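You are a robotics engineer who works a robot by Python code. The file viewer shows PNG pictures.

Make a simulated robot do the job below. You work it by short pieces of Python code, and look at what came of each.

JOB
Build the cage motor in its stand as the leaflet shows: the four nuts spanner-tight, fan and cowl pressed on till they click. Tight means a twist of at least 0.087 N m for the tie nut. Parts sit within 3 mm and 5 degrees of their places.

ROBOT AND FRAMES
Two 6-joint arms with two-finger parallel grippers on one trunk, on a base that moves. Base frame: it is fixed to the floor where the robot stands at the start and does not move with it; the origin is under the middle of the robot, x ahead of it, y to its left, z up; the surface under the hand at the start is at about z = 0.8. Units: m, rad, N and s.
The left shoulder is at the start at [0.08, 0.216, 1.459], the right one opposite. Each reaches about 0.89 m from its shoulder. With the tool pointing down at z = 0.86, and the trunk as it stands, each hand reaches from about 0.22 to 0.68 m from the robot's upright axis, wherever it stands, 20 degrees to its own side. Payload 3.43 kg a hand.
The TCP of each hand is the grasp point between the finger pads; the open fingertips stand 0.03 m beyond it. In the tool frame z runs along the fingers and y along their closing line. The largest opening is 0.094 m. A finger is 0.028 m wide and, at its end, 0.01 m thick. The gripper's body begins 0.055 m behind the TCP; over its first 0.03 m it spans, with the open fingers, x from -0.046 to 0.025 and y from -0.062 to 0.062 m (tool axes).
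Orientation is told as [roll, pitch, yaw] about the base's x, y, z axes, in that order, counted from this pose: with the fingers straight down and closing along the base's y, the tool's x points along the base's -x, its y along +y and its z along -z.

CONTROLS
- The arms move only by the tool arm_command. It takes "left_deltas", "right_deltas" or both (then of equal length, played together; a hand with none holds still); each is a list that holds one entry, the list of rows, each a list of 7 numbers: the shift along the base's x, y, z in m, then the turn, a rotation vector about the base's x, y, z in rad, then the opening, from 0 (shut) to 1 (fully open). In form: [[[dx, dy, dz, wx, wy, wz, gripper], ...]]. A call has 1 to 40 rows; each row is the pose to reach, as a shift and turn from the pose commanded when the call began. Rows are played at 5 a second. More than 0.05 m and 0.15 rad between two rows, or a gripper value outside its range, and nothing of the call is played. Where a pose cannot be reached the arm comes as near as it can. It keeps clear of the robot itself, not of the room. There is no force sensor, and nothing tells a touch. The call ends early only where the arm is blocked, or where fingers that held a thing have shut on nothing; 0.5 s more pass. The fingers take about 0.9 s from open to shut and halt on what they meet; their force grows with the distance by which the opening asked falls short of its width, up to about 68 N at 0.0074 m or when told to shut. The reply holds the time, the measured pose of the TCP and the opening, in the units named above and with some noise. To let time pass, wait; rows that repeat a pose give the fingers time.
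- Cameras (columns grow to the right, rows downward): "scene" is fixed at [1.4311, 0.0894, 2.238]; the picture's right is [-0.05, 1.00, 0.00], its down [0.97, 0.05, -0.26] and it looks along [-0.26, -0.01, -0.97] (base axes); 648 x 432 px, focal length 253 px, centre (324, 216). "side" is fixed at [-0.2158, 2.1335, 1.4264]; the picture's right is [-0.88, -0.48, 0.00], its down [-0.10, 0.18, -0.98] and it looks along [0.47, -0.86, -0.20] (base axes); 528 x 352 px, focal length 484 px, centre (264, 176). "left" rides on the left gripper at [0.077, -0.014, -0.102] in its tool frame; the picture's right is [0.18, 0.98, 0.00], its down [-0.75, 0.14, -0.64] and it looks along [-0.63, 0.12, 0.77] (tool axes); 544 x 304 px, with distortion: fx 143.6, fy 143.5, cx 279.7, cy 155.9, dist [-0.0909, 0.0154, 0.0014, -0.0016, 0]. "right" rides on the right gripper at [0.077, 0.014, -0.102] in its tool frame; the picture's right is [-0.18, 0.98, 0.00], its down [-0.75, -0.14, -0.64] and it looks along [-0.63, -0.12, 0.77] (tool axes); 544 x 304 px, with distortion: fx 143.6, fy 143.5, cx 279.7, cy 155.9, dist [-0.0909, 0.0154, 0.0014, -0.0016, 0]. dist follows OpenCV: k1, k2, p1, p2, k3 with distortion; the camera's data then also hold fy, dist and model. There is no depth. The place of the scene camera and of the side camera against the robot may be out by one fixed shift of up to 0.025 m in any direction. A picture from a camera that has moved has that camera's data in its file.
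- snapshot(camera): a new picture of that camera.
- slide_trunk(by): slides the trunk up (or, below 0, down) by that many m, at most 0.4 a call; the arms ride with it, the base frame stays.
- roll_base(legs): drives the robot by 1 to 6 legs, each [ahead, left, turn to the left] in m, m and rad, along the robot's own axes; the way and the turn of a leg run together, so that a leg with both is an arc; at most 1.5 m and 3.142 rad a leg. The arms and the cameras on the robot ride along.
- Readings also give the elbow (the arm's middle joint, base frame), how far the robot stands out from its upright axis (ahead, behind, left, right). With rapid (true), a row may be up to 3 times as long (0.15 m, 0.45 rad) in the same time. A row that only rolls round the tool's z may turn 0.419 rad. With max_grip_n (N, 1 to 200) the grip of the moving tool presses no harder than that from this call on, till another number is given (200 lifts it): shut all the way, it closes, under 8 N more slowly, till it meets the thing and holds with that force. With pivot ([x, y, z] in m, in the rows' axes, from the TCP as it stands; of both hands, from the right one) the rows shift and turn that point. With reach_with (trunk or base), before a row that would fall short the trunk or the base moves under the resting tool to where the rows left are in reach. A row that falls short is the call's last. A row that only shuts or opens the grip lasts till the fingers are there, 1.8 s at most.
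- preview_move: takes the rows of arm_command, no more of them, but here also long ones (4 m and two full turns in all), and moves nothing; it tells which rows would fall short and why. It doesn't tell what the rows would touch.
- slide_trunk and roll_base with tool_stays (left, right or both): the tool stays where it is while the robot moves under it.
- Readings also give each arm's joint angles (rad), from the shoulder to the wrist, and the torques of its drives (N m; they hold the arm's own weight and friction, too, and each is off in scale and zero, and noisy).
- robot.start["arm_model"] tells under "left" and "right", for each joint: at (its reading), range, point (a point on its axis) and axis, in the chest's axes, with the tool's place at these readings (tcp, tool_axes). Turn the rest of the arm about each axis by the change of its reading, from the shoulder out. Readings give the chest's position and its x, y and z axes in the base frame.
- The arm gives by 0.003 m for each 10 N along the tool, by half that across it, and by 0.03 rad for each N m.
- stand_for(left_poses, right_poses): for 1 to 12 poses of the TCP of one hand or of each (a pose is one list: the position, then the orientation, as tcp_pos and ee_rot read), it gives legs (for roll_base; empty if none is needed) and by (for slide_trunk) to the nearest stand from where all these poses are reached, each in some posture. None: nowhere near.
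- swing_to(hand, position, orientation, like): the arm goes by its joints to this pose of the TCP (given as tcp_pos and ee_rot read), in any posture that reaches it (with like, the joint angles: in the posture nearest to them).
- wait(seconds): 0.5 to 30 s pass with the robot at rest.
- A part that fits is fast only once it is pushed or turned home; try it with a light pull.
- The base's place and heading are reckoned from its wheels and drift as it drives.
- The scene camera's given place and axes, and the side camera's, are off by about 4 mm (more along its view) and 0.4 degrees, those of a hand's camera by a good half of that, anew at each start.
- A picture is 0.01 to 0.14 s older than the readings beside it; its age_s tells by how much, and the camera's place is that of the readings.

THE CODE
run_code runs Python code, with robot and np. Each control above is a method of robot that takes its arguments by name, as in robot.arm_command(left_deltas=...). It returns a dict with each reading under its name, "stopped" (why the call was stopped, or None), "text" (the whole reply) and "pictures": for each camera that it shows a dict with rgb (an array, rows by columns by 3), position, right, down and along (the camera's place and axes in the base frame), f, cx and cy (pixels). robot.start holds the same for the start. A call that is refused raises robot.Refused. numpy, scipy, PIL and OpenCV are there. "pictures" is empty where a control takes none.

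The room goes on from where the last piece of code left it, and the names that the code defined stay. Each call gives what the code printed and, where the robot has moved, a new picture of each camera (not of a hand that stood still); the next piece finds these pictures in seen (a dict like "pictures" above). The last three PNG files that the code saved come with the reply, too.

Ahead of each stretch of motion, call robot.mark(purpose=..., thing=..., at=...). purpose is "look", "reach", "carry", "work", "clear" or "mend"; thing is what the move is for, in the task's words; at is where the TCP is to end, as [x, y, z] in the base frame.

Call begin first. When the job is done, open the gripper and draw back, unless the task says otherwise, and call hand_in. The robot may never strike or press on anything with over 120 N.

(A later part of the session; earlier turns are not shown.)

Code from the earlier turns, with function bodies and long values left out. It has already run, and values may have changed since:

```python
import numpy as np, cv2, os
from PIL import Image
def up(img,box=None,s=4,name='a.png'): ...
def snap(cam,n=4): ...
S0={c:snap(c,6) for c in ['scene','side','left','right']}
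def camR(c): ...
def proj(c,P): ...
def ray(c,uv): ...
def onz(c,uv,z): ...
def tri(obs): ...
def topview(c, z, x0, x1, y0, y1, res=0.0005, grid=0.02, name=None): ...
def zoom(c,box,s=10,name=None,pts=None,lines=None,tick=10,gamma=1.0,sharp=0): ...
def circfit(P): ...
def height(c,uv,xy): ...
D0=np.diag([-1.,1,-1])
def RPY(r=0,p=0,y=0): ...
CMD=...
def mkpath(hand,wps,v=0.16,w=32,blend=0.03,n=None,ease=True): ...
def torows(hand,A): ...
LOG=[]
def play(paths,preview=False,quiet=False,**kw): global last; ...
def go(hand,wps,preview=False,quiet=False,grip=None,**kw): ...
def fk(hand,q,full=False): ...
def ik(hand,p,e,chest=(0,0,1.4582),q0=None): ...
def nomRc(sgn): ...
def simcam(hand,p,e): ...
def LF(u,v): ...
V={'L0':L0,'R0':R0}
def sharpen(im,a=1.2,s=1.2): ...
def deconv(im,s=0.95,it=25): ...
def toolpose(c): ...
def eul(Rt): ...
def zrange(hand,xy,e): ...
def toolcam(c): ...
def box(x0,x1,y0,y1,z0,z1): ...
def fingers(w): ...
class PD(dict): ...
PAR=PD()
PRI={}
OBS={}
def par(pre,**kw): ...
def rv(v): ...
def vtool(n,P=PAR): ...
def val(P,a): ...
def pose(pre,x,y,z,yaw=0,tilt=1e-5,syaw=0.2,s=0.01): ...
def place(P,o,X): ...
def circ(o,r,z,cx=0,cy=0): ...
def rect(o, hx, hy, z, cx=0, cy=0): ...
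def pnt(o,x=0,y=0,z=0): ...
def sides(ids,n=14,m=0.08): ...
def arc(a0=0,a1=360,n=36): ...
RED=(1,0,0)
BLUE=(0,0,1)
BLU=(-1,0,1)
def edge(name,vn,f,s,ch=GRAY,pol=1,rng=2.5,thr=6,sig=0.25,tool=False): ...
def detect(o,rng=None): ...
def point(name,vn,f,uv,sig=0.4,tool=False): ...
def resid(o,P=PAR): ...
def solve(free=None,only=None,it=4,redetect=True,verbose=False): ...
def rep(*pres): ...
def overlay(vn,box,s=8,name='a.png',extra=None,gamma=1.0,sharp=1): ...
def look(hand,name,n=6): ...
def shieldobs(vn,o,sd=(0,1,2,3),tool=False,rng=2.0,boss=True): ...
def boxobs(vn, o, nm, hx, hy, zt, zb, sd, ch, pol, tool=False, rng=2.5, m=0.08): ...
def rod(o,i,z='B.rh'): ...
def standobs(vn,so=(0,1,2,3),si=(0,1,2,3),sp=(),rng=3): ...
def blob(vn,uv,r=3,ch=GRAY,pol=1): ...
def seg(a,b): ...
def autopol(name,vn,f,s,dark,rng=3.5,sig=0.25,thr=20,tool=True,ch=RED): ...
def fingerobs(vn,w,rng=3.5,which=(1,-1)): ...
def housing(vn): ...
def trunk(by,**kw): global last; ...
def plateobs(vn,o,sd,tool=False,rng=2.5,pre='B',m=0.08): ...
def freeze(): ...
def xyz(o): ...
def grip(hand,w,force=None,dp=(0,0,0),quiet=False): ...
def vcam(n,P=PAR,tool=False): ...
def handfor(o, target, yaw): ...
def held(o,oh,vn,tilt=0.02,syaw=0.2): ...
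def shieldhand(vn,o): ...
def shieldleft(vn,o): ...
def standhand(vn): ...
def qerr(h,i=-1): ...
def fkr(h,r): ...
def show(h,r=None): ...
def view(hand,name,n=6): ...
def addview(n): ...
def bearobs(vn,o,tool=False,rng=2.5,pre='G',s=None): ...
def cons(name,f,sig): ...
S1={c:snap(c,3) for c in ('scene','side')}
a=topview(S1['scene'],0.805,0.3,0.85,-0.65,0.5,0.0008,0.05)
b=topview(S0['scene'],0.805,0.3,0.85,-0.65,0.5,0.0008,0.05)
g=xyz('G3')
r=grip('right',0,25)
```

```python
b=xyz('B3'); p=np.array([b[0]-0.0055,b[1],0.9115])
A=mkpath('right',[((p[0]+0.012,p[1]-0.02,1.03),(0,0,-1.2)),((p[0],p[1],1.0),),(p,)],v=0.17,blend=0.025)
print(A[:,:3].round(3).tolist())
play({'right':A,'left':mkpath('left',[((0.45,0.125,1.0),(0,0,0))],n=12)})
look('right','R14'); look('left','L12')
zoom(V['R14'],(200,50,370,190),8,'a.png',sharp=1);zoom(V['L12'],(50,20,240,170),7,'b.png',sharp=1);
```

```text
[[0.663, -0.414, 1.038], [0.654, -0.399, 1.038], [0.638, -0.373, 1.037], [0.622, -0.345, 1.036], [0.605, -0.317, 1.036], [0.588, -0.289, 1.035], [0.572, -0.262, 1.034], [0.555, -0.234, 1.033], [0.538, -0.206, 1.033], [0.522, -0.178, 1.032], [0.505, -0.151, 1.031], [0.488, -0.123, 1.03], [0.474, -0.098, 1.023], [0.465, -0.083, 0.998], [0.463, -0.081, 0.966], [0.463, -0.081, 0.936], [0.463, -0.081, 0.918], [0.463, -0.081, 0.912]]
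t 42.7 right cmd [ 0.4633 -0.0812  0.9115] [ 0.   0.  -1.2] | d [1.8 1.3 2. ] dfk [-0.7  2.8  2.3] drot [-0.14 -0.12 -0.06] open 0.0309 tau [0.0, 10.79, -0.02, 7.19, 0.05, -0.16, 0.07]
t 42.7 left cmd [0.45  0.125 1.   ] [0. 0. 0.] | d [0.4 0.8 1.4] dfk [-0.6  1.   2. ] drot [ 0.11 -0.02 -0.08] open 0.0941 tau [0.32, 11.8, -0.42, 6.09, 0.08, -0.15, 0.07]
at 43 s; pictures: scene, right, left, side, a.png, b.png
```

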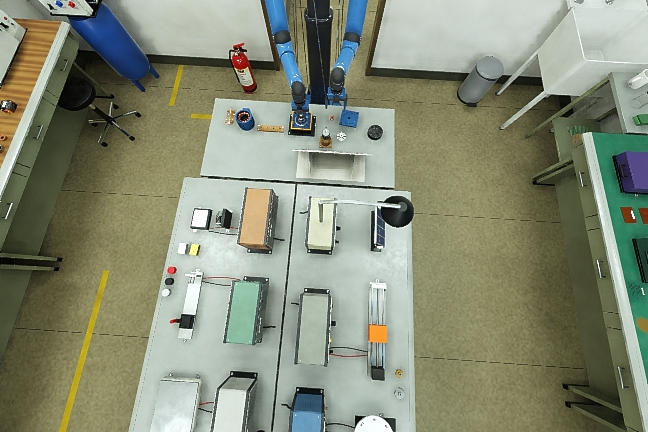

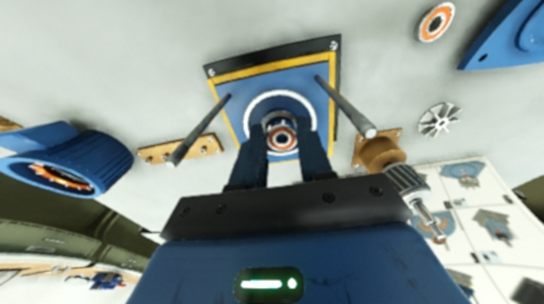

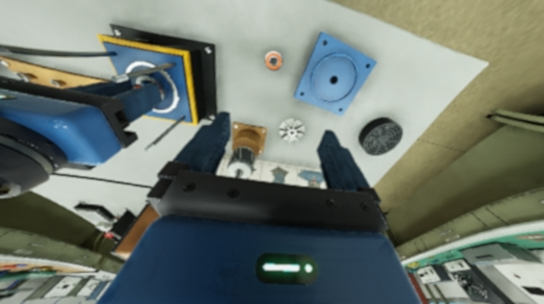

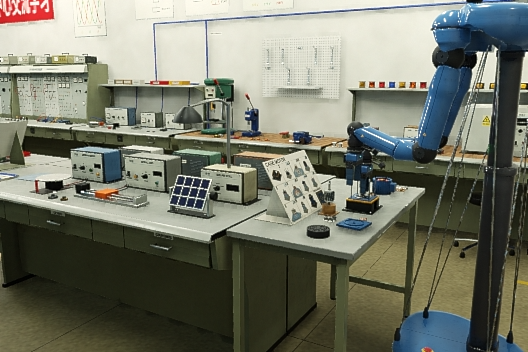

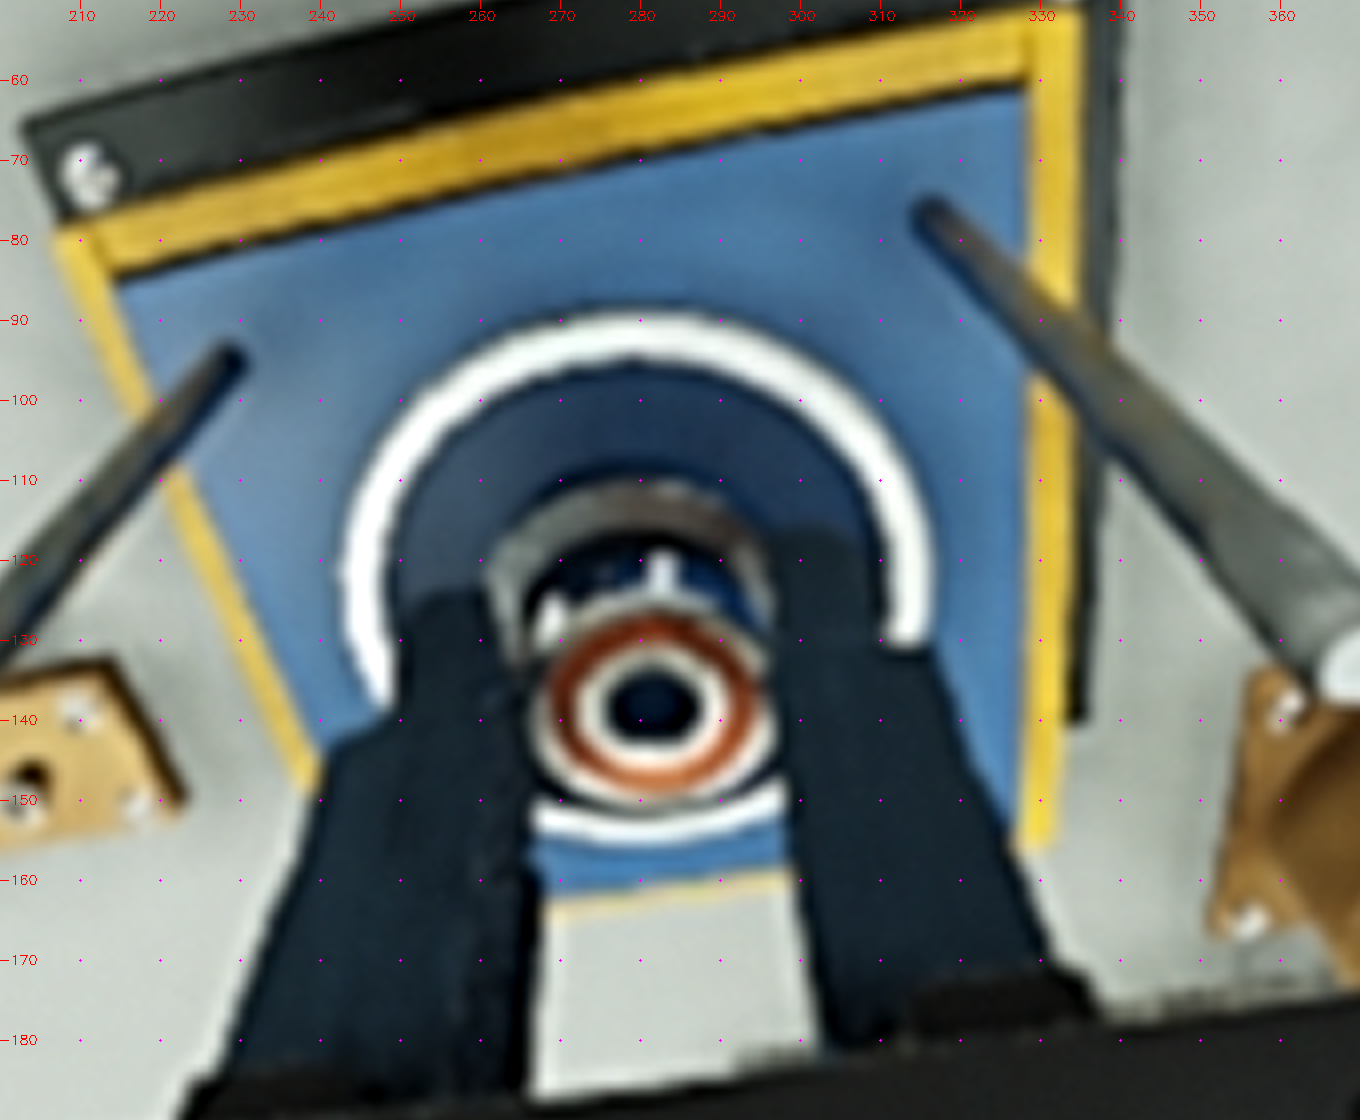

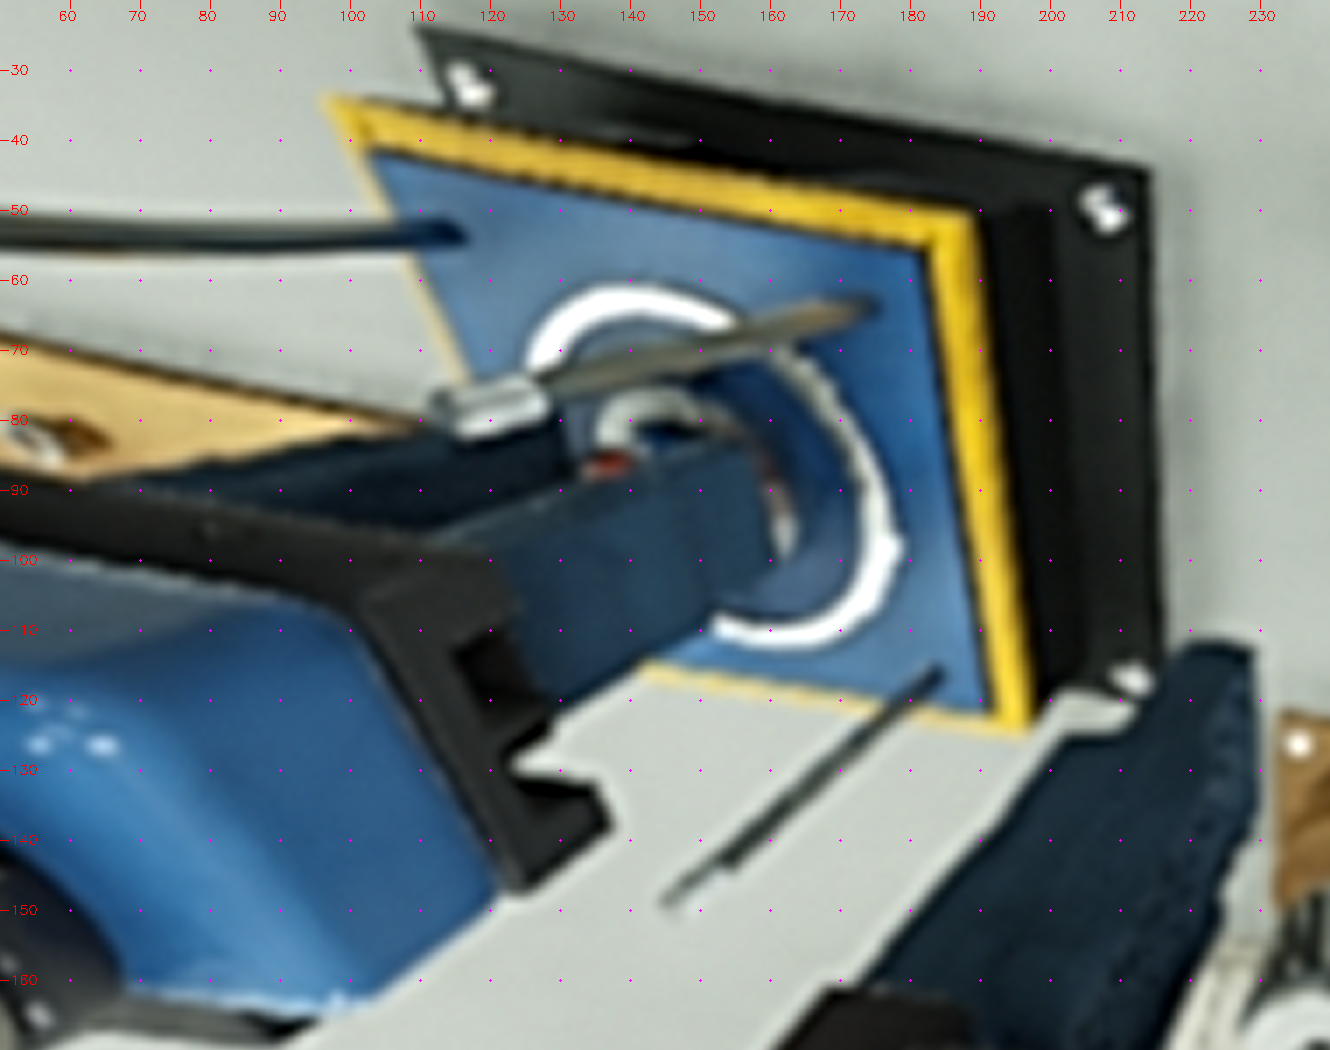

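```python
pose('B5',*xyz('B3'),-1.2)
def seatobs(vn,o='B5'):
    for nm,r_,z_,pl in (('so','B.so','B.sh',1),('si','B.si','B.sh',-1)): edge(o+nm,vn,circ(o,r_,z_),np.r_[arc(80,280,24),arc(-22,15,6)],RED,pl,2.5)
    for nm,r_,z_,pl in (('bo','B.bo','B.bh',1),): edge(o+nm,vn,circ(o,r_,z_),arc(120,250,12),RED,pl,2.5)
    edge(o+'pl2',vn,rect(o,'B.hs','B.hs',0),sides([2]),BLUE,1); edge(o+'pl1',vn,rect(o,'B.hs','B.hs',0),sides([1]),BLU,1); edge(o+'pl3',vn,rect(o,'B.hs','B.hs',0),(3+np.linspace(.03,.55,12))/4,BLU,1)
    standhand(vn)
def inworld(oh,vn,loc=(0,0,0)):
    p,Rt=vtool(vn); return p+Rt@D0@place(PAR,oh,np.array([loc],float))[0]
OBS.pop('R13:GHri')
seatobs('R14'); bearobs('R14','GH','H'); bearobs('R14','G2',pre='GG')
solve(verbose=['R14']); rep('B5','GH','S0','vR14','mright'); freeze()
d=xyz('B5')+[0,0,PAR['B.bh']]-inworld('GH','R14',(0,0,-0.010)); print('to go',d*1000)
p=CMD['right']['p']
go('right',[(p+[d[0],d[1],d[2]+0.005],),(p+[d[0],d[1],d[2]+0.002],)],v=0.015,blend=0.002)
look('right','R15'); seatobs('R15'); bearobs('R15','G2',pre='GG')
solve(); rep('B5','vR15'); freeze()
d=xyz('B5')+[0,0,PAR['B.bh']]-inworld('GH','R15',(0,0,-0.010)); print('to go',d*1000)
overlay('R15',(200,50,370,190),8,'a.png');
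```

```text
R14:B5so n29 0.19; R14:B5si n29 0.35; R14:B5bo n9 0.60; R14:B5pl2 n14 0.17; R14:B5pl1 n12 0.13; R14:B5pl3 n11 0.16; R14:S0ro2 n14 0.15; R14:S0ri2 n14 0.13; R14:S0bp2 n14 0.16; R14:S0ro1 n8 0.10; R14:S0ro3 n8 0.14; R14:S0bp1 n10 0.20; R14:S0bp3 n4 0.10; R14:GHoo n19 0.19; R14:GHoi n20 0.19; R14:GHri n20 0.17; R14:G2oo n20 0.26; R14:G2oi n20 0.20; R14:G2ri n18 0.31
B5 x=468.99(0.26) y=-80.75(0.19) z=857.88(0.52) c=-1.11(0.10)
GH x=5.44(0.30) y=0.19(0.07) z=-26.32(0.42) a=-0.32(0.47) b=-0.03(0.44)
S0 x=468.23(0.25) y=-80.47(0.18) z=854.40(0.48) c=-1.24(0.04)
vR14 x=-0.48(0.19) y=-0.01(0.20) z=-0.11(0.20) a=-0.04(0.04) b=0.06(0.05) c=-0.03(0.04)
mright x=-5.77(0.21) y=-2.23(0.12) z=9.62(0.42) a=-0.14(0.04) b=0.20(0.05) c=0.30(0.04)
to go [ 0.5859 -1.9851 -9.4687]
t 44.2 right cmd [ 0.4639 -0.0831  0.904 ] [ 0.   0.  -1.2] | d [-1.7  1.3  2. ] dfk [-2.2  1.8  1.4] drot [-0.16 -0.06 -0.23] open 0.0309 tau [-0.06, 10.62, -0.32, 7.15, 0.05, -0.16, 0.01]
B5 x=468.92(0.25) y=-80.85(0.18) z=857.89(0.50) c=-1.13(0.08)
vR15 x=-0.13(0.18) y=0.76(0.18) z=-0.01(0.19) a=-0.01(0.04) b=0.01(0.05) c=0.09(0.03)
to go [ 1.4245 -0.1058 -1.5756]
at 44 s; pictures: scene, right, side, a.png
```

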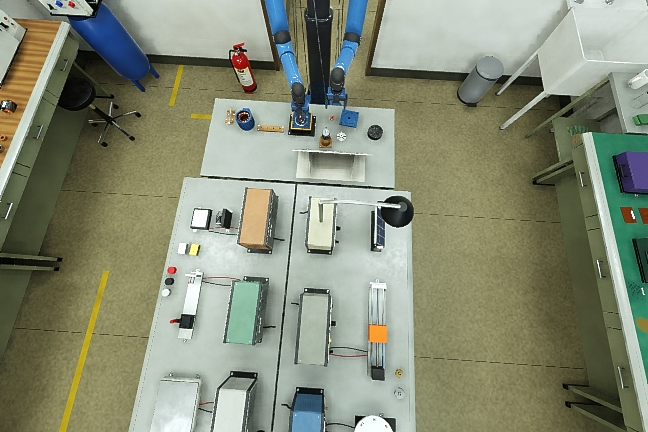

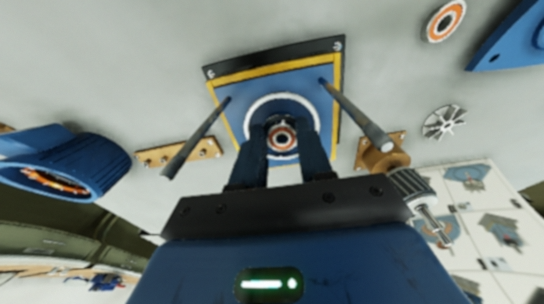

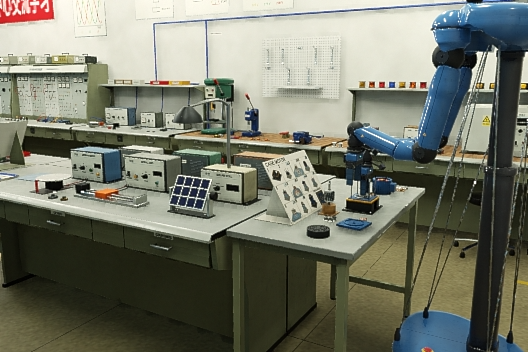

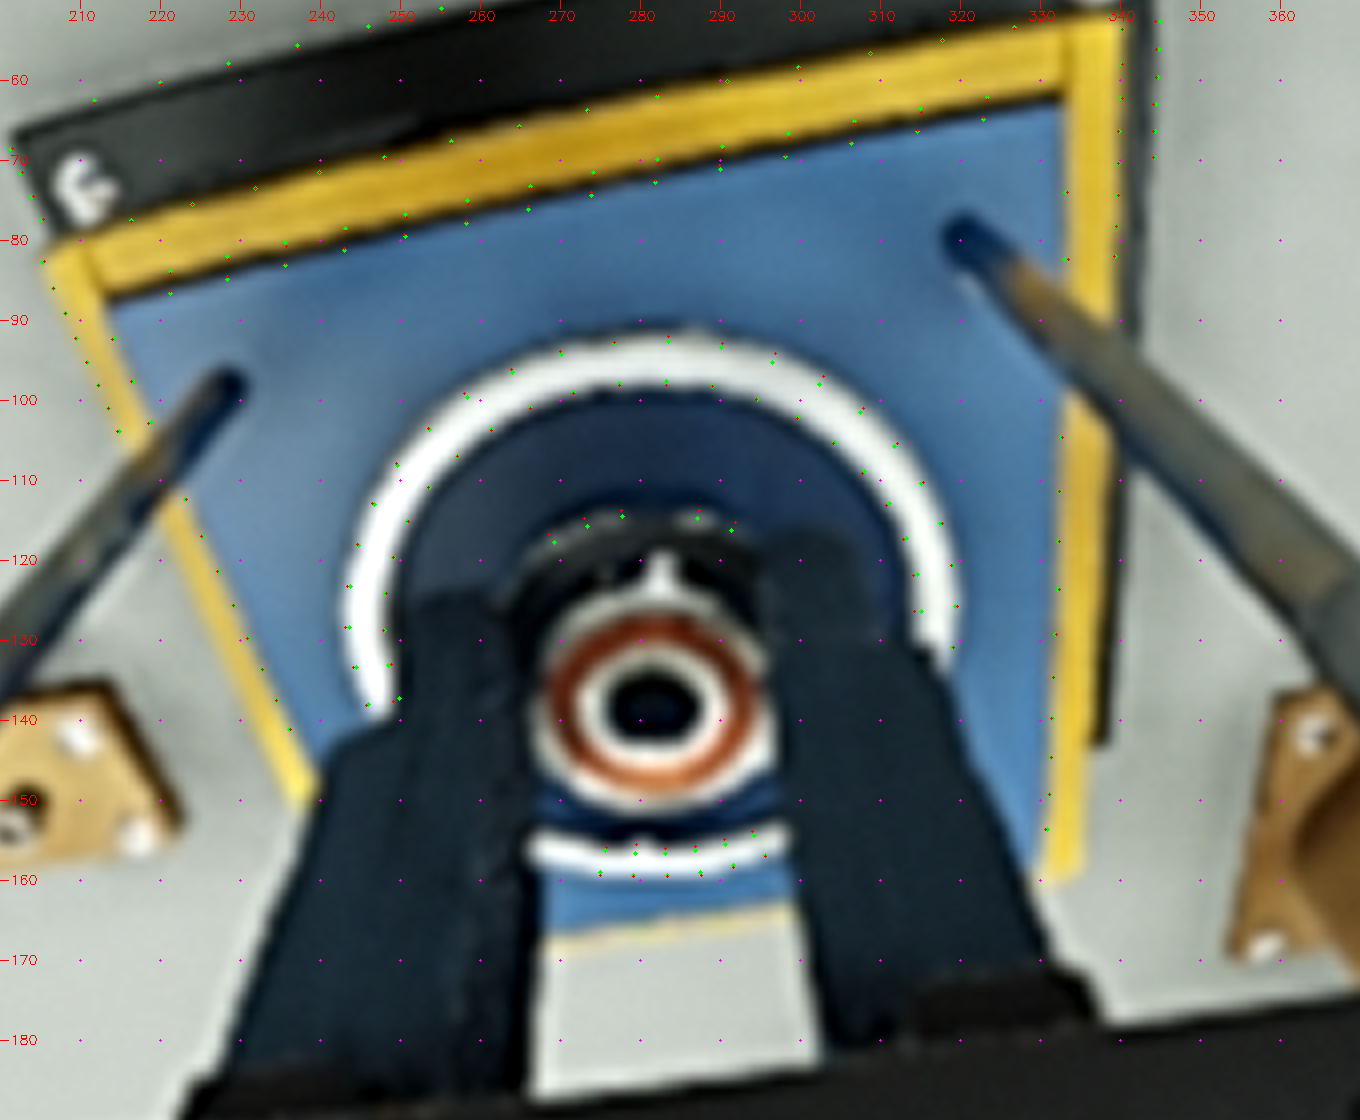

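```python
def qerr(h,i=-1):
    cm,r=LOG[i]; ok,q=ik(h,cm[h]['p'],cm[h]['e'],chest=np.r_[0,-0.0002,1.4582+round((r['chest position'][2]-1.4582)*200)/200],q0=r[h+'_joint angles'])
    return q,(np.array(r[h+'_joint angles'])-q)*1000
for h in ('right','left'):
  for i in range(len(LOG)):
    q,d=qerr(h,i); r=LOG[i][1]; print(i,r['t'],np.delete(q,2).round(3),np.delete(d,2).round(1),np.delete(r[h+'_joint torques'],2),r['chest position'],r['chest axes'][0][1:],r['chest axes'][1][2])
print(last['text'])
```

```text
0 2.4 [ 0.335  0.153  1.848 -0.    -2.002 -0.335] [-0.3  0.6 -1.1  0.   1.9  0.3] [-0.08 10.17  6.73  0.01 -0.23  0.05] [0.0, -0.0003, 1.4582] [0.0, -0.0002] 0.0
1 5.2 [ 0.004  0.725  0.91   0.    -1.635 -0.178] [-0.7  3.2 -1.5 -2.1 -4.4 -1.8] [-0.17 18.66  7.22  0.06 -0.21  0.07] [0.0, -0.0003, 1.4582] [0.0, -0.0002] 0.0
2 9.2 [ 0.002  0.814  0.572  0.    -1.386 -0.188] [  0.1  -3.8  20.   -0.1 -11.8   2.9] [ 0.7  17.18  5.05 -0.23 -0.27  0.05] [-0.0004, -0.0008, 1.3568] [0.0001, 0.0002] -0.0002
3 10.2 [ 0.002  0.814  0.572  0.    -1.386 -0.188] [  0.1  -0.8  13.   -0.1 -11.8   4.9] [-0.17 17.2   5.74 -0.04 -0.11  0.1 ] [-0.0006, -0.0008, 1.3567] [-0.0001, 0.0003] -0.0001
4 14.6 [-0.338  0.14   1.572  0.004 -1.718  0.363] [-0.8 -4.   9.4 -2.2 -4.9  2.3] [-0.16 12.11  8.52  0.07 -0.21  0.06] [0.0005, -0.0003, 1.4584] [0.0, -0.0006] 0.0001
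5 16.6 [-0.339  0.138  1.507  0.006 -1.647  0.358] [ 13.6  -4.6  30.6  21.8 -15.  -11.7] [-1.21  6.86  4.01  0.2   0.24  0.04] [-0.0006, -0.0008, 1.4589] [-0.0003, 0.001] 0.0006
6 18.5 [-0.337  0.135  1.512  0.005 -1.65   0.36 ] [ 11.2  -3.9  30.5  23.5 -13.1 -12.7] [-0.43  6.49  4.05 -0.2  -0.43 -0.04] [0.0004, -0.0004, 1.4579] [0.0, 0.0003] 0.0001
7 21.3 [-0.334  0.135  1.512  0.005 -1.65   0.357] [ -4.7   1.   12.6  -4.6 -12.2   3.6] [-0.57  8.43  5.67  0.14 -0.68  0.12] [0.0008, 0.0004, 1.4587] [0.0, -0.0004] -0.0004
8 22.1 [-0.336  0.137  1.518  0.005 -1.657  0.359] [-0.7 -6.1 13.3  0.4 -3.  -1.4] [-0.26  8.97  6.9   0.16 -0.33  0.1 ] [0.0005, -0.0005, 1.4585] [-0.0001, -0.0001] 0.0
9 25.5 [ 0.2    0.73   0.628  0.    -1.358 -0.2  ] [ -3.3  -6.3  21.3  -3.  -18.7  -0.7] [ 0.12 18.26  7.07  0.01 -0.16  0.03] [0.0006, -0.0003, 1.4585] [0.0, -0.0002] -0.0001
10 28.7 [ 0.2    0.73   0.628  0.    -1.358 -0.2  ] [ -3.3  -6.3  18.3  -3.  -13.7  -0.7] [-0.07 18.35  6.58  0.05 -0.22  0.06] [0.0002, -0.0015, 1.4068] [0.0, -0.0004] 0.0001
11 32.6 [ 0.333  0.883  0.682 -0.    -1.565 -0.333] [ -1.4  -8.6  26.9  -2.  -18.1  -1.6] [-0.06 20.18  7.2  -0.03 -0.3   0.04] [0.0004, 0.0, 1.2977] [0.0, -0.0003] 0.0001
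12 33.9 [ 0.335  0.908  0.569 -0.    -1.478 -0.335] [ -1.5 -23.2  52.    0.  -25.4  -2.5] [ 0.02 20.94  6.85  0.03 -0.11  0.05] [0.0004, 0.0, 1.2977] [0.0, -0.0003] 0.0001
13 35.8 [ 0.335  0.908  0.569 -0.    -1.478 -0.335] [ -1.5 -20.2  47.    0.  -23.4  -2.5] [-0.45 20.84  6.81  0.02 -0.12  0.11] [0.0004, -0.0001, 1.2977] [0.0, -0.0003] 0.0001
14 42.7 [-0.338  0.144  1.438  0.    -1.582  0.359] [-8.4 -0.7  7.3 -3.1 -5.3  9.4] [ 0.   10.79  7.19  0.05 -0.16  0.07] [0.0001, -0.0001, 1.5036] [0.0, -0.0002] 0.0
15 44.2 [-0.333  0.146  1.411  0.    -1.558  0.354] [-7.4 -5.   9.7 -3.1 -4.5 11.5] [-0.06 10.62  7.15  0.05 -0.16  0.01] [0.0001, -0.0001, 1.5036] [0.0, -0.0002] 0.0
0 2.4 [-0.136  0.17   1.745 -0.101 -1.171  0.139] [ 2.1  2.9 -1.   1.6 -3.8 -5.1] [ 0.77 13.63  6.48 -0.05  0.7   0.08] [0.0, -0.0003, 1.4582] [0.0, -0.0002] 0.0
1 5.2 [-0.24   0.106  1.875  0.    -1.982  0.24 ] [ 0.8 -0.4  0.7 -0.1 -1.1 -0.8] [ 0.06 11.61  5.96  0.12 -0.11  0.08] [0.0, -0.0003, 1.4582] [0.0, -0.0002] 0.0
2 9.2 [-0.24   0.106  1.875  0.    -1.982  0.24 ] [-1.2  1.6  2.7 -0.1 -2.1 -0.8] [ 0.31 11.61  5.81  0.15 -0.13  0.01] [-0.0004, -0.0008, 1.3568] [0.0001, 0.0002] -0.0002
3 10.2 [-0.24   0.106  1.875  0.    -1.982  0.24 ] [-1.2  1.6  2.7 -0.1 -2.1 -0.8] [-0.16 12.21  5.92  0.08 -0.22  0.1 ] [-0.0006, -0.0008, 1.3567] [-0.0001, 0.0003] -0.0001
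4 14.6 [-0.24   0.106  1.875  0.    -1.982  0.24 ] [-1.2  1.6  0.7 -0.1 -2.1 -0.8] [ 0.12 11.31  5.76  0.1  -0.15  0.05] [0.0005, -0.0003, 1.4584] [0.0, -0.0006] 0.0001
5 16.6 [-0.24   0.106  1.875  0.    -1.982  0.24 ] [-1.2  1.6  0.7 -0.1 -1.1 -0.8] [ 0.59 11.74  5.73  0.05 -0.18  0.07] [-0.0006, -0.0008, 1.4589] [-0.0003, 0.001] 0.0006
6 18.5 [-0.24   0.106  1.875  0.    -1.982  0.24 ] [-1.2  1.6  0.7 -0.1 -2.1 -0.8] [ 0.14 11.41  6.07  0.14 -0.16  0.08] [0.0004, -0.0004, 1.4579] [0.0, 0.0003] 0.0001
7 21.3 [-0.24   0.106  1.875  0.    -1.982  0.24 ] [-1.2  1.6  0.7 -0.1 -2.1 -0.8] [ 0.17 11.59  5.88  0.12 -0.1   0.07] [0.0008, 0.0004, 1.4587] [0.0, -0.0004] -0.0004
8 22.1 [-0.24   0.106  1.875  0.    -1.982  0.24 ] [-1.2  1.6  0.7 -0.1 -2.1 -0.8] [ 0.58 11.7   6.07  0.12 -0.22  0.06] [0.0005, -0.0005, 1.4585] [-0.0001, -0.0001] 0.0
9 25.5 [-0.24   0.106  1.875  0.    -1.982  0.24 ] [-1.2  1.6  0.7 -0.1 -2.1 -0.8] [ 0.06 12.21  5.79  0.16 -0.23  0.04] [0.0006, -0.0003, 1.4585] [0.0, -0.0002] -0.0001
10 28.7 [-0.283  0.046  2.199 -0.118 -1.839  0.228] [ -0.5   5.4   5.4  -2.2 -13.5  -0.9] [0.36 9.82 5.83 0.08 0.23 0.03] [0.0002, -0.0015, 1.4068] [0.0, -0.0004] 0.0001
11 32.6 [-0.283  0.046  2.199 -0.118 -1.839  0.228] [ -0.5   5.4   4.4  -2.2 -13.5  -2.9] [ 0.07 10.39  5.41 -0.02  0.31  0.14] [0.0004, 0.0, 1.2977] [0.0, -0.0003] 0.0001
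12 33.9 [-0.283  0.046  2.199 -0.118 -1.839  0.228] [ -0.5   5.4   4.4  -2.2 -13.5  -2.9] [ 0.16 10.5   5.8   0.01  0.31  0.11] [0.0004, 0.0, 1.2977] [0.0, -0.0003] 0.0001
13 35.8 [-0.283  0.046  2.199 -0.118 -1.839  0.228] [ -0.5   5.4   4.4  -2.2 -13.5  -2.9] [-0.04 10.43  5.86 -0.04  0.32  0.04] [0.0004, -0.0001, 1.2977] [0.0, -0.0003] 0.0001
14 42.7 [-0.24   0.083  1.791  0.    -1.874  0.24 ] [ 0.8 -1.4  7.2 -2.  -5.6 -2.8] [ 0.32 11.8   6.09  0.08 -0.15  0.07] [0.0001, -0.0001, 1.5036] [0.0, -0.0002] 0.0
15 44.2 [-0.24   0.083  1.791  0.    -1.874  0.24 ] [ 0.8 -1.4  7.2 -2.  -5.6 -2.8] [ 0.3  11.18  5.78  0.07 -0.19  0.05] [0.0001, -0.0001, 1.5036] [0.0, -0.0002] 0.0
t: 44.2
left_tcp_pos: [0.4504, 0.1258, 1.0015]
left_ee_rot: [0.003, 0.0, 0.0]
left_opening: 0.0941
left_joint angles: [-0.239, 0.082, 0.0, 1.798, -0.002, -1.88, 0.237]
left_joint torques: [0.3, 11.18, -0.34, 5.78, 0.07, -0.19, 0.05]
left_elbow: [0.1429, 0.201, 1.1466]
right_tcp_pos: [0.4622, -0.0818, 0.906]
right_ee_rot: [-0.004, -0.002, -0.022]
right_opening: 0.0309
right_joint angles: [-0.34, 0.141, 0.0, 1.421, -0.003, -1.562, 0.365]
right_joint torques: [-0.06, 10.62, -0.32, 7.15, 0.05, -0.16, 0.01]
right_elbow: [0.1609, -0.1831, 1.1493]
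right joints allow a turn about the tool's z of: [2.618, -3.316]
trunk travel left (down, up): [-0.835, 0.005]
robot x, y, heading: [0.0022, -0.0013, -0.003]
stands out: [0.51, 0.332, 0.305, 0.305]
chest position: [0.0001, -0.0001, 1.5036]
chest axes: [[1.0, 0.0, -0.0002], [0.0, 1.0, 0.0], [0.0002, 0.0, 1.0]]
at 44 s; pictures: none, as the robot has not moved
```

```python
def nudge(hand,d,de=(0,0,0),v=0.012,g=None,**kw):
    c=CMD[hand]; return go(hand,[(c['p']+d,c['e']+de,g)],v=v,w=6,**kw)
nudge('right',[0.0014,-0.0001,-0.0003])
look('right','R16'); seatobs('R16'); bearobs('R16','G2',pre='GG')
solve(free=['vR16'],only=['R16']); freeze()
d=xyz('B5')+[0,0,PAR['B.bh']]-inworld('GH','R16',(0,0,-0.010)); print('to go',d*1000)
if np.hypot(d[0],d[1])<0.00035:
    nudge('right',[d[0],d[1],d[2]-0.0045])
    look('right','R17'); seatobs('R17'); solve(free=['vR17'],only=['R17']); freeze()
    d=xyz('B5')+[0,0,PAR['B.bh']]-inworld('GH','R17',(0,0,-0.010)); print('to go',d*1000)
    overlay('R17',(200,50,370,190),8,'a.png',gamma=0.7);
```

```text
t 44.7 right cmd [ 0.4653 -0.0832  0.9037] [ 0.   0.  -1.2] | d [-2.5  3.3  0.9] dfk [-2.2  2.5  1.4] drot [-0.14 -0.12 -0.12] open 0.0309 tau [0.25, 10.57, -0.35, 7.04, 0.03, -0.23, 0.04]
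to go [-0.0083 -0.2484 -1.2359]
t 45.8 right cmd [ 0.4653 -0.0835  0.898 ] [ 0.   0.  -1.2] | d [-1.7  2.   5.2] dfk [-2.3  2.3  5.4] drot [-0.18 -0.06 -0.06] open 0.0309 tau [0.26, 10.67, -0.22, 5.73, 0.0, 0.48, 0.03]
to go [0.033  0.0034 0.7645]
at 46 s; pictures: scene, side, a.png
```

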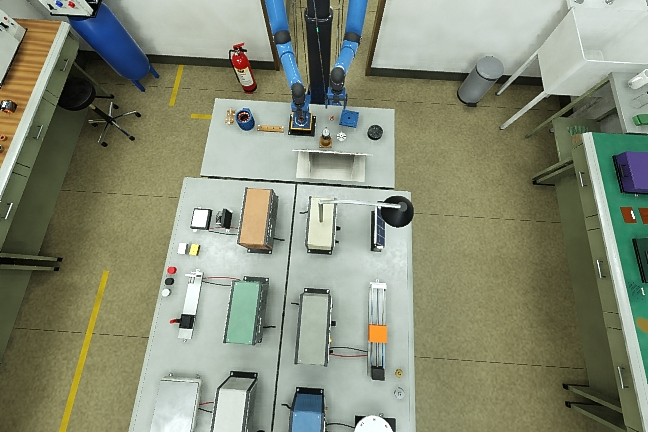

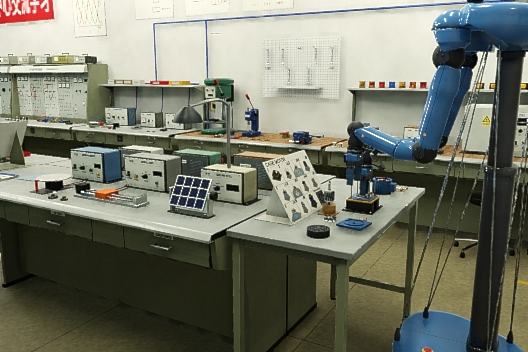

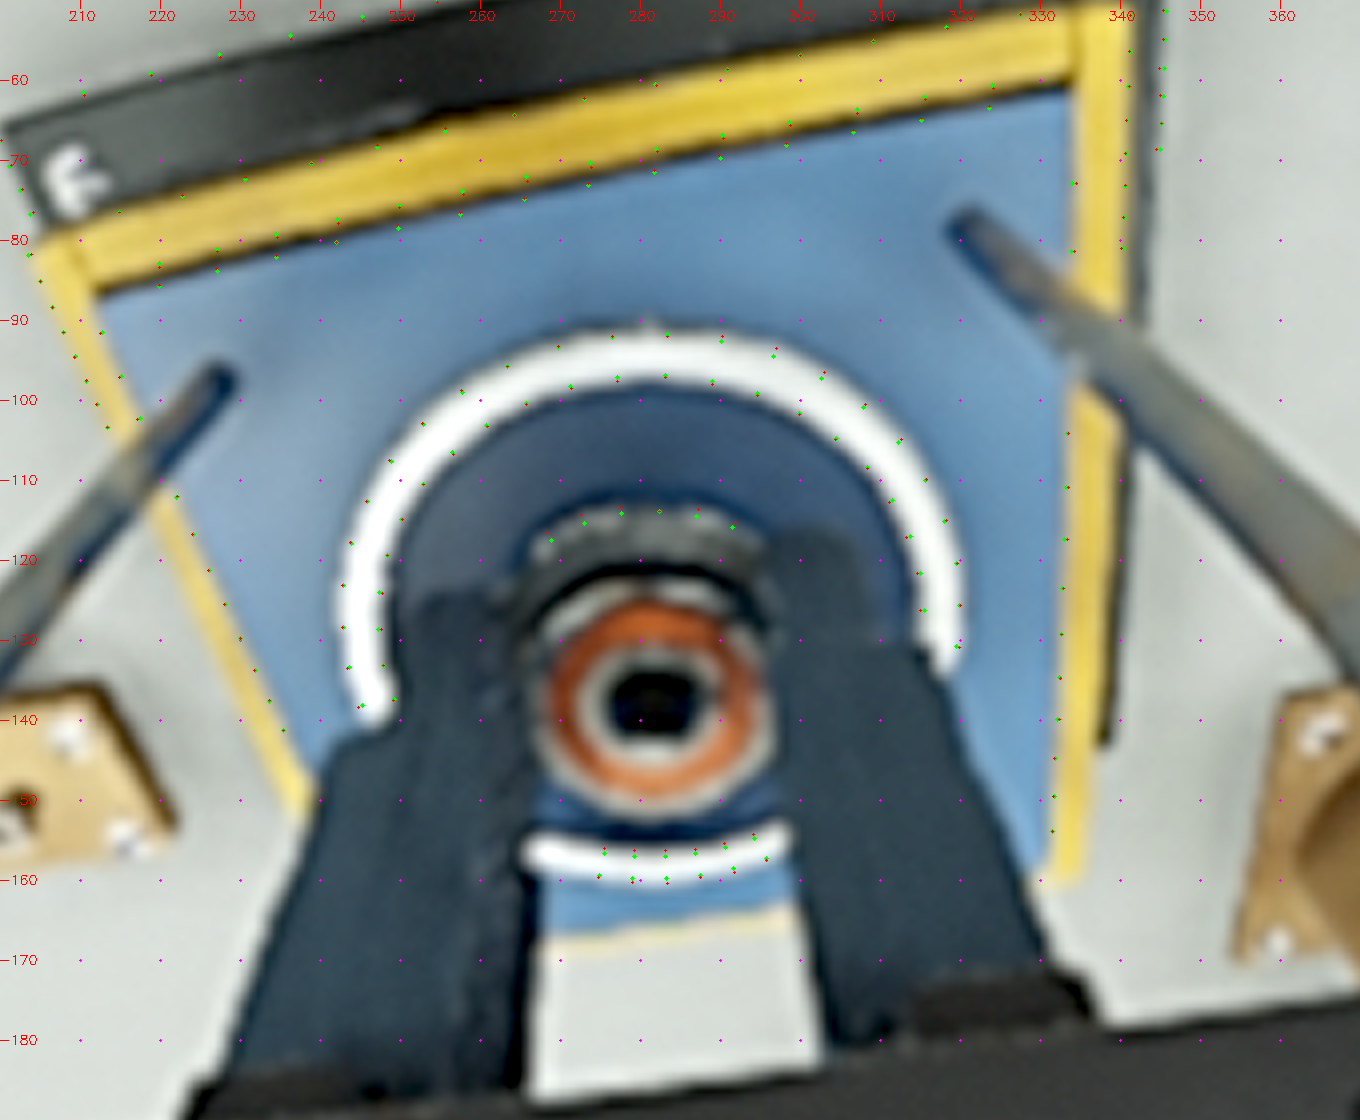

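```python
look('left','L13')
pose('GH2',*xyz('GH'),syaw=1e-5,tilt=0.3); PRI['GH2.z']=(PAR['GH.z'],0.0004); PRI['GH2.a']=(0,0.005)
bearobs('R17','GH2','H'); solve(free=['GH2'],only=['GH2'],verbose=True); rep('GH','GH2'); freeze()
print(inworld('GH2','R17',(0.016,0,-0.010))-xyz('B5'),inworld('GH2','R17',(-0.016,0,-0.010))-xyz('B5')); rep('B')
a=zoom(V['R16'],(250,100,315,165),12,gamma=.6,sharp=1); b=zoom(V['R17'],(250,100,315,165),12,gamma=.6,sharp=1)
Image.fromarray(np.hstack([a,b])).save('a.png')
zoom(vcam('R8'),(230,85,335,180),13,'b.png',lines=[circ('B5',r_,z_)(PAR,np.linspace(0,1,60)) for r_,z_ in (('B.bo','B.bh'),('B.bi','B.bh'),('B.si','B.sh'),(0.0417,0),(0.007,0),('B.bi',0))],gamma=.7,sharp=1);
```

```text
R17:GH2oo n20 0.20; R17:GH2oi n20 0.25; R17:GH2ri n20 0.54
GH x=5.43(0.30) y=0.20(0.07) z=-26.31(0.42) a=-0.32(0.47) b=-0.04(0.44)
GH2 x=5.11(0.24) y=0.12(0.08) z=-26.36(0.36) a=-0.05(0.28) b=-5.85(0.94)
[ 0.0166 -0.0004  0.011 ] [-0.0152  0.0003  0.0077]
B hs=55.70(0.07) rs=43.88(0.10) rh=102.33(0.19) so=40.78(0.06) si=36.19(0.06) sh=4.88(0.06) bo=21.91(0.04) bi=16.19(0.04) bh=10.14(0.06) th=9.77(0.17)
at 46 s; pictures: a.png, b.png
```

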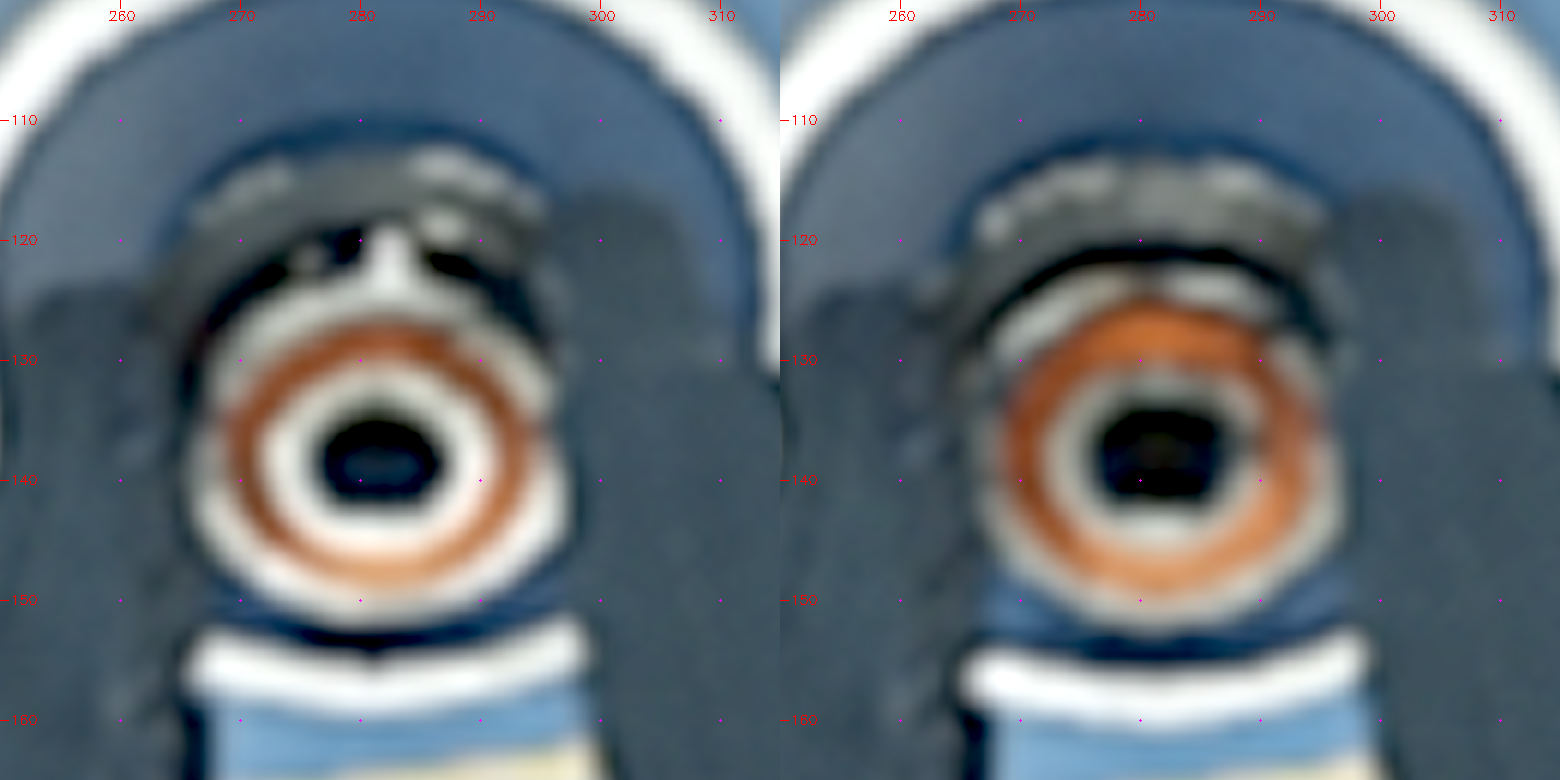

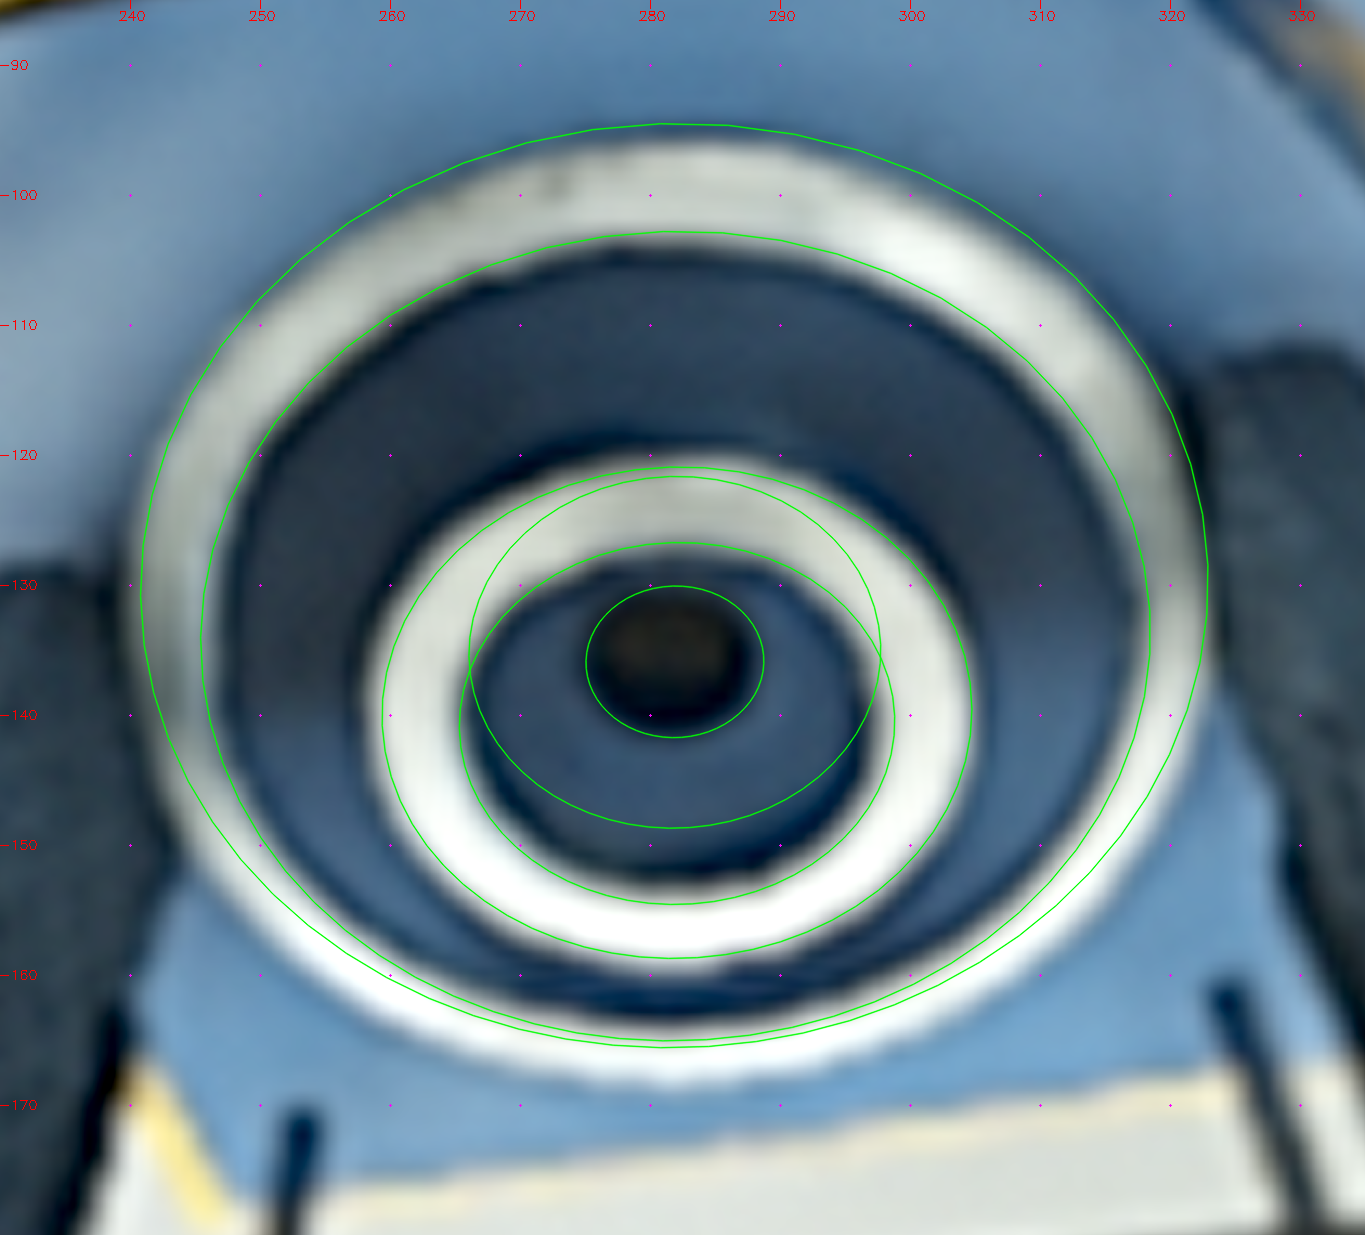

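```python
def about(hand,loc,dp,de,base=None):
    # commanded pose after shifting by dp and turning by de about the hand-frame point loc
    c=base or CMD[hand]; e=c['e']+de
    return (c['p']+RPY(*c['e']).apply(loc)+dp-RPY(*e).apply(loc),e)
robot.mark(purpose='mend',thing='lower bearing',at=[0.464,-0.081,0.901])
loc=np.array([0.0053,0,-0.031])
go('right',[about('right',loc,[-0.0012,0,0.0034],[0,0,0]),about('right',loc,[-0.0030,0,0.0034],[0,0.5,0]),about('right',loc,[-0.0026,0,0.0012],[0,3.5,0]),about('right',loc,[-0.0012,0,-0.0012],[0,3.5,0])],v=0.008,w=5,blend=0.002)
look('right','R18'); seatobs('R18')
pose('GH3',*xyz('GH2'),syaw=1e-5,tilt=0.3); PRI['GH3.z']=(PAR['GH.z'],0.0004); PRI['GH3.a']=(0,0.005); bearobs('R18','GH3','H')
solve(free=['vR18','GH3'],only=['R18']); freeze(); rep('GH3')
print((inworld('GH3','R18',(0,0,-0.010))-xyz('B5'))*1000)
overlay('R18',(220,80,350,180),10,'a.png',gamma=0.7);
```

```text
t 48.2 right cmd [ 0.466  -0.0835  0.8971] [ 0.   3.5 -1.2] | d [-1.5  2.7  3.4] dfk [-1.4  1.9  4.3] drot [ 0.    0.29 -0.19] open 0.0309 tau [-0.1, 11.04, -0.11, 5.94, -0.19, 0.85, 0.03]
GH3 x=5.13(0.24) y=-0.09(0.08) z=-26.65(0.37) a=0.05(0.28) b=-6.58(0.97)
[-0.3809 -0.3305  6.5875]
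at 48 s; pictures: scene, right, side, a.png
```

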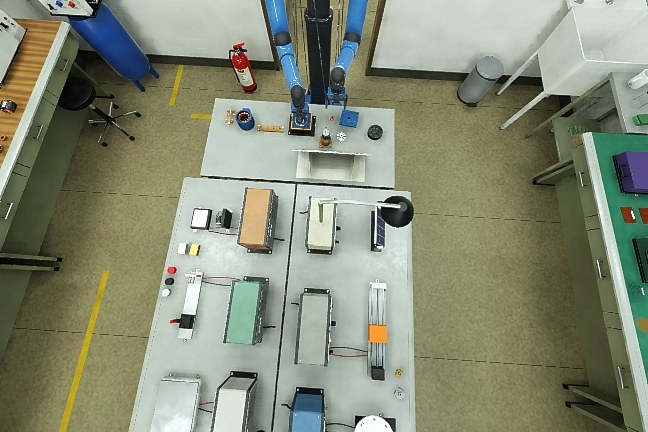

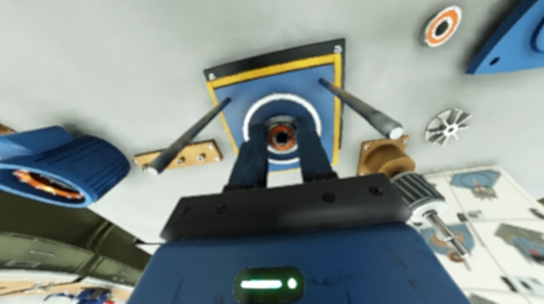

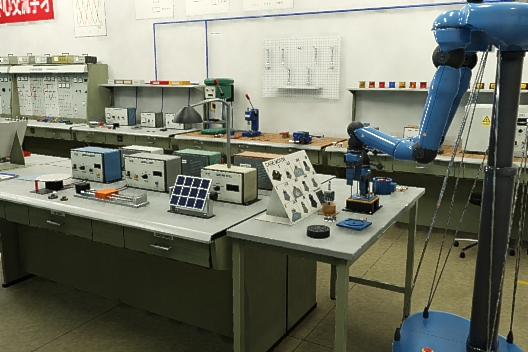

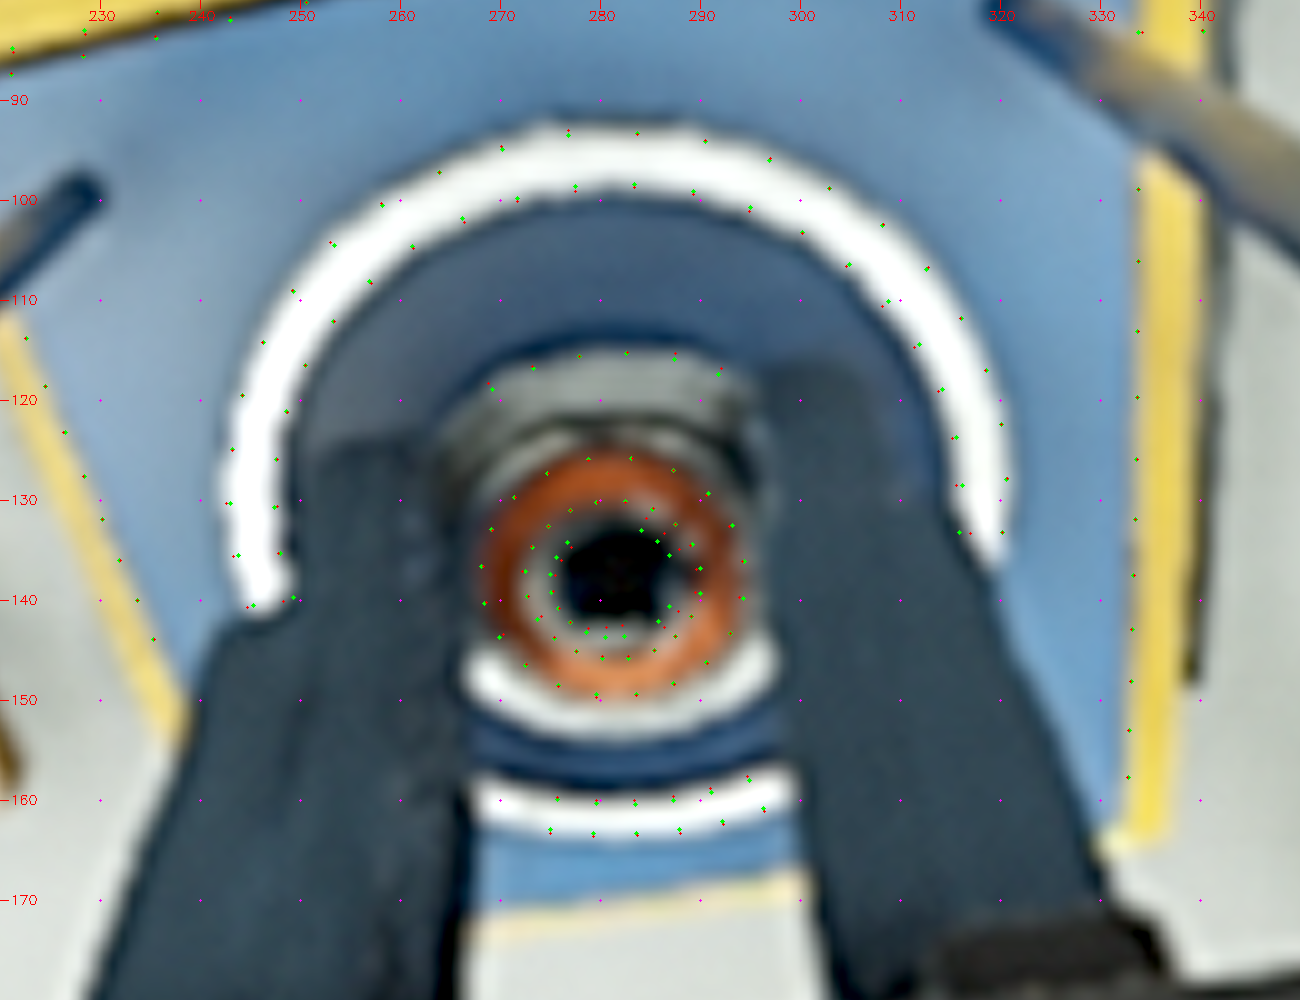

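```python
robot.mark(purpose='clear',thing='lower bearing',at=[0.464,-0.081,0.91])
c=CMD['right']; p=c['p'].copy()
go('right',[(p+[-0.001,0,0.0025],None,0.038),(p+[-0.001,0,0.003],None,0.040)],v=0.006)
look('right','R19'); seatobs('R19')
solve(free=['vR19'],only=['R19']); freeze()
zoom(vcam('R19'),(230,85,335,180),12,'a.png',lines=[circ('B5',r_,z_)(PAR,np.linspace(0,1,60)) for r_,z_ in (('B.bo','B.bh'),('G.oo','B.bh'),('B.si','B.sh'))],gamma=.7,sharp=1);
```

```text
t 50.1 right cmd [ 0.465  -0.0835  0.9001] [ 0.   3.5 -1.2] | d [-1.4  1.2  2. ] dfk [-1.2  2.   2.5] drot [ 0.11 -0.29 -0.07] open 0.0389 tau [-0.45, 10.84, -0.16, 6.7, 0.05, -0.2, 0.08]
at 50 s; pictures: scene, right, side, a.png
```

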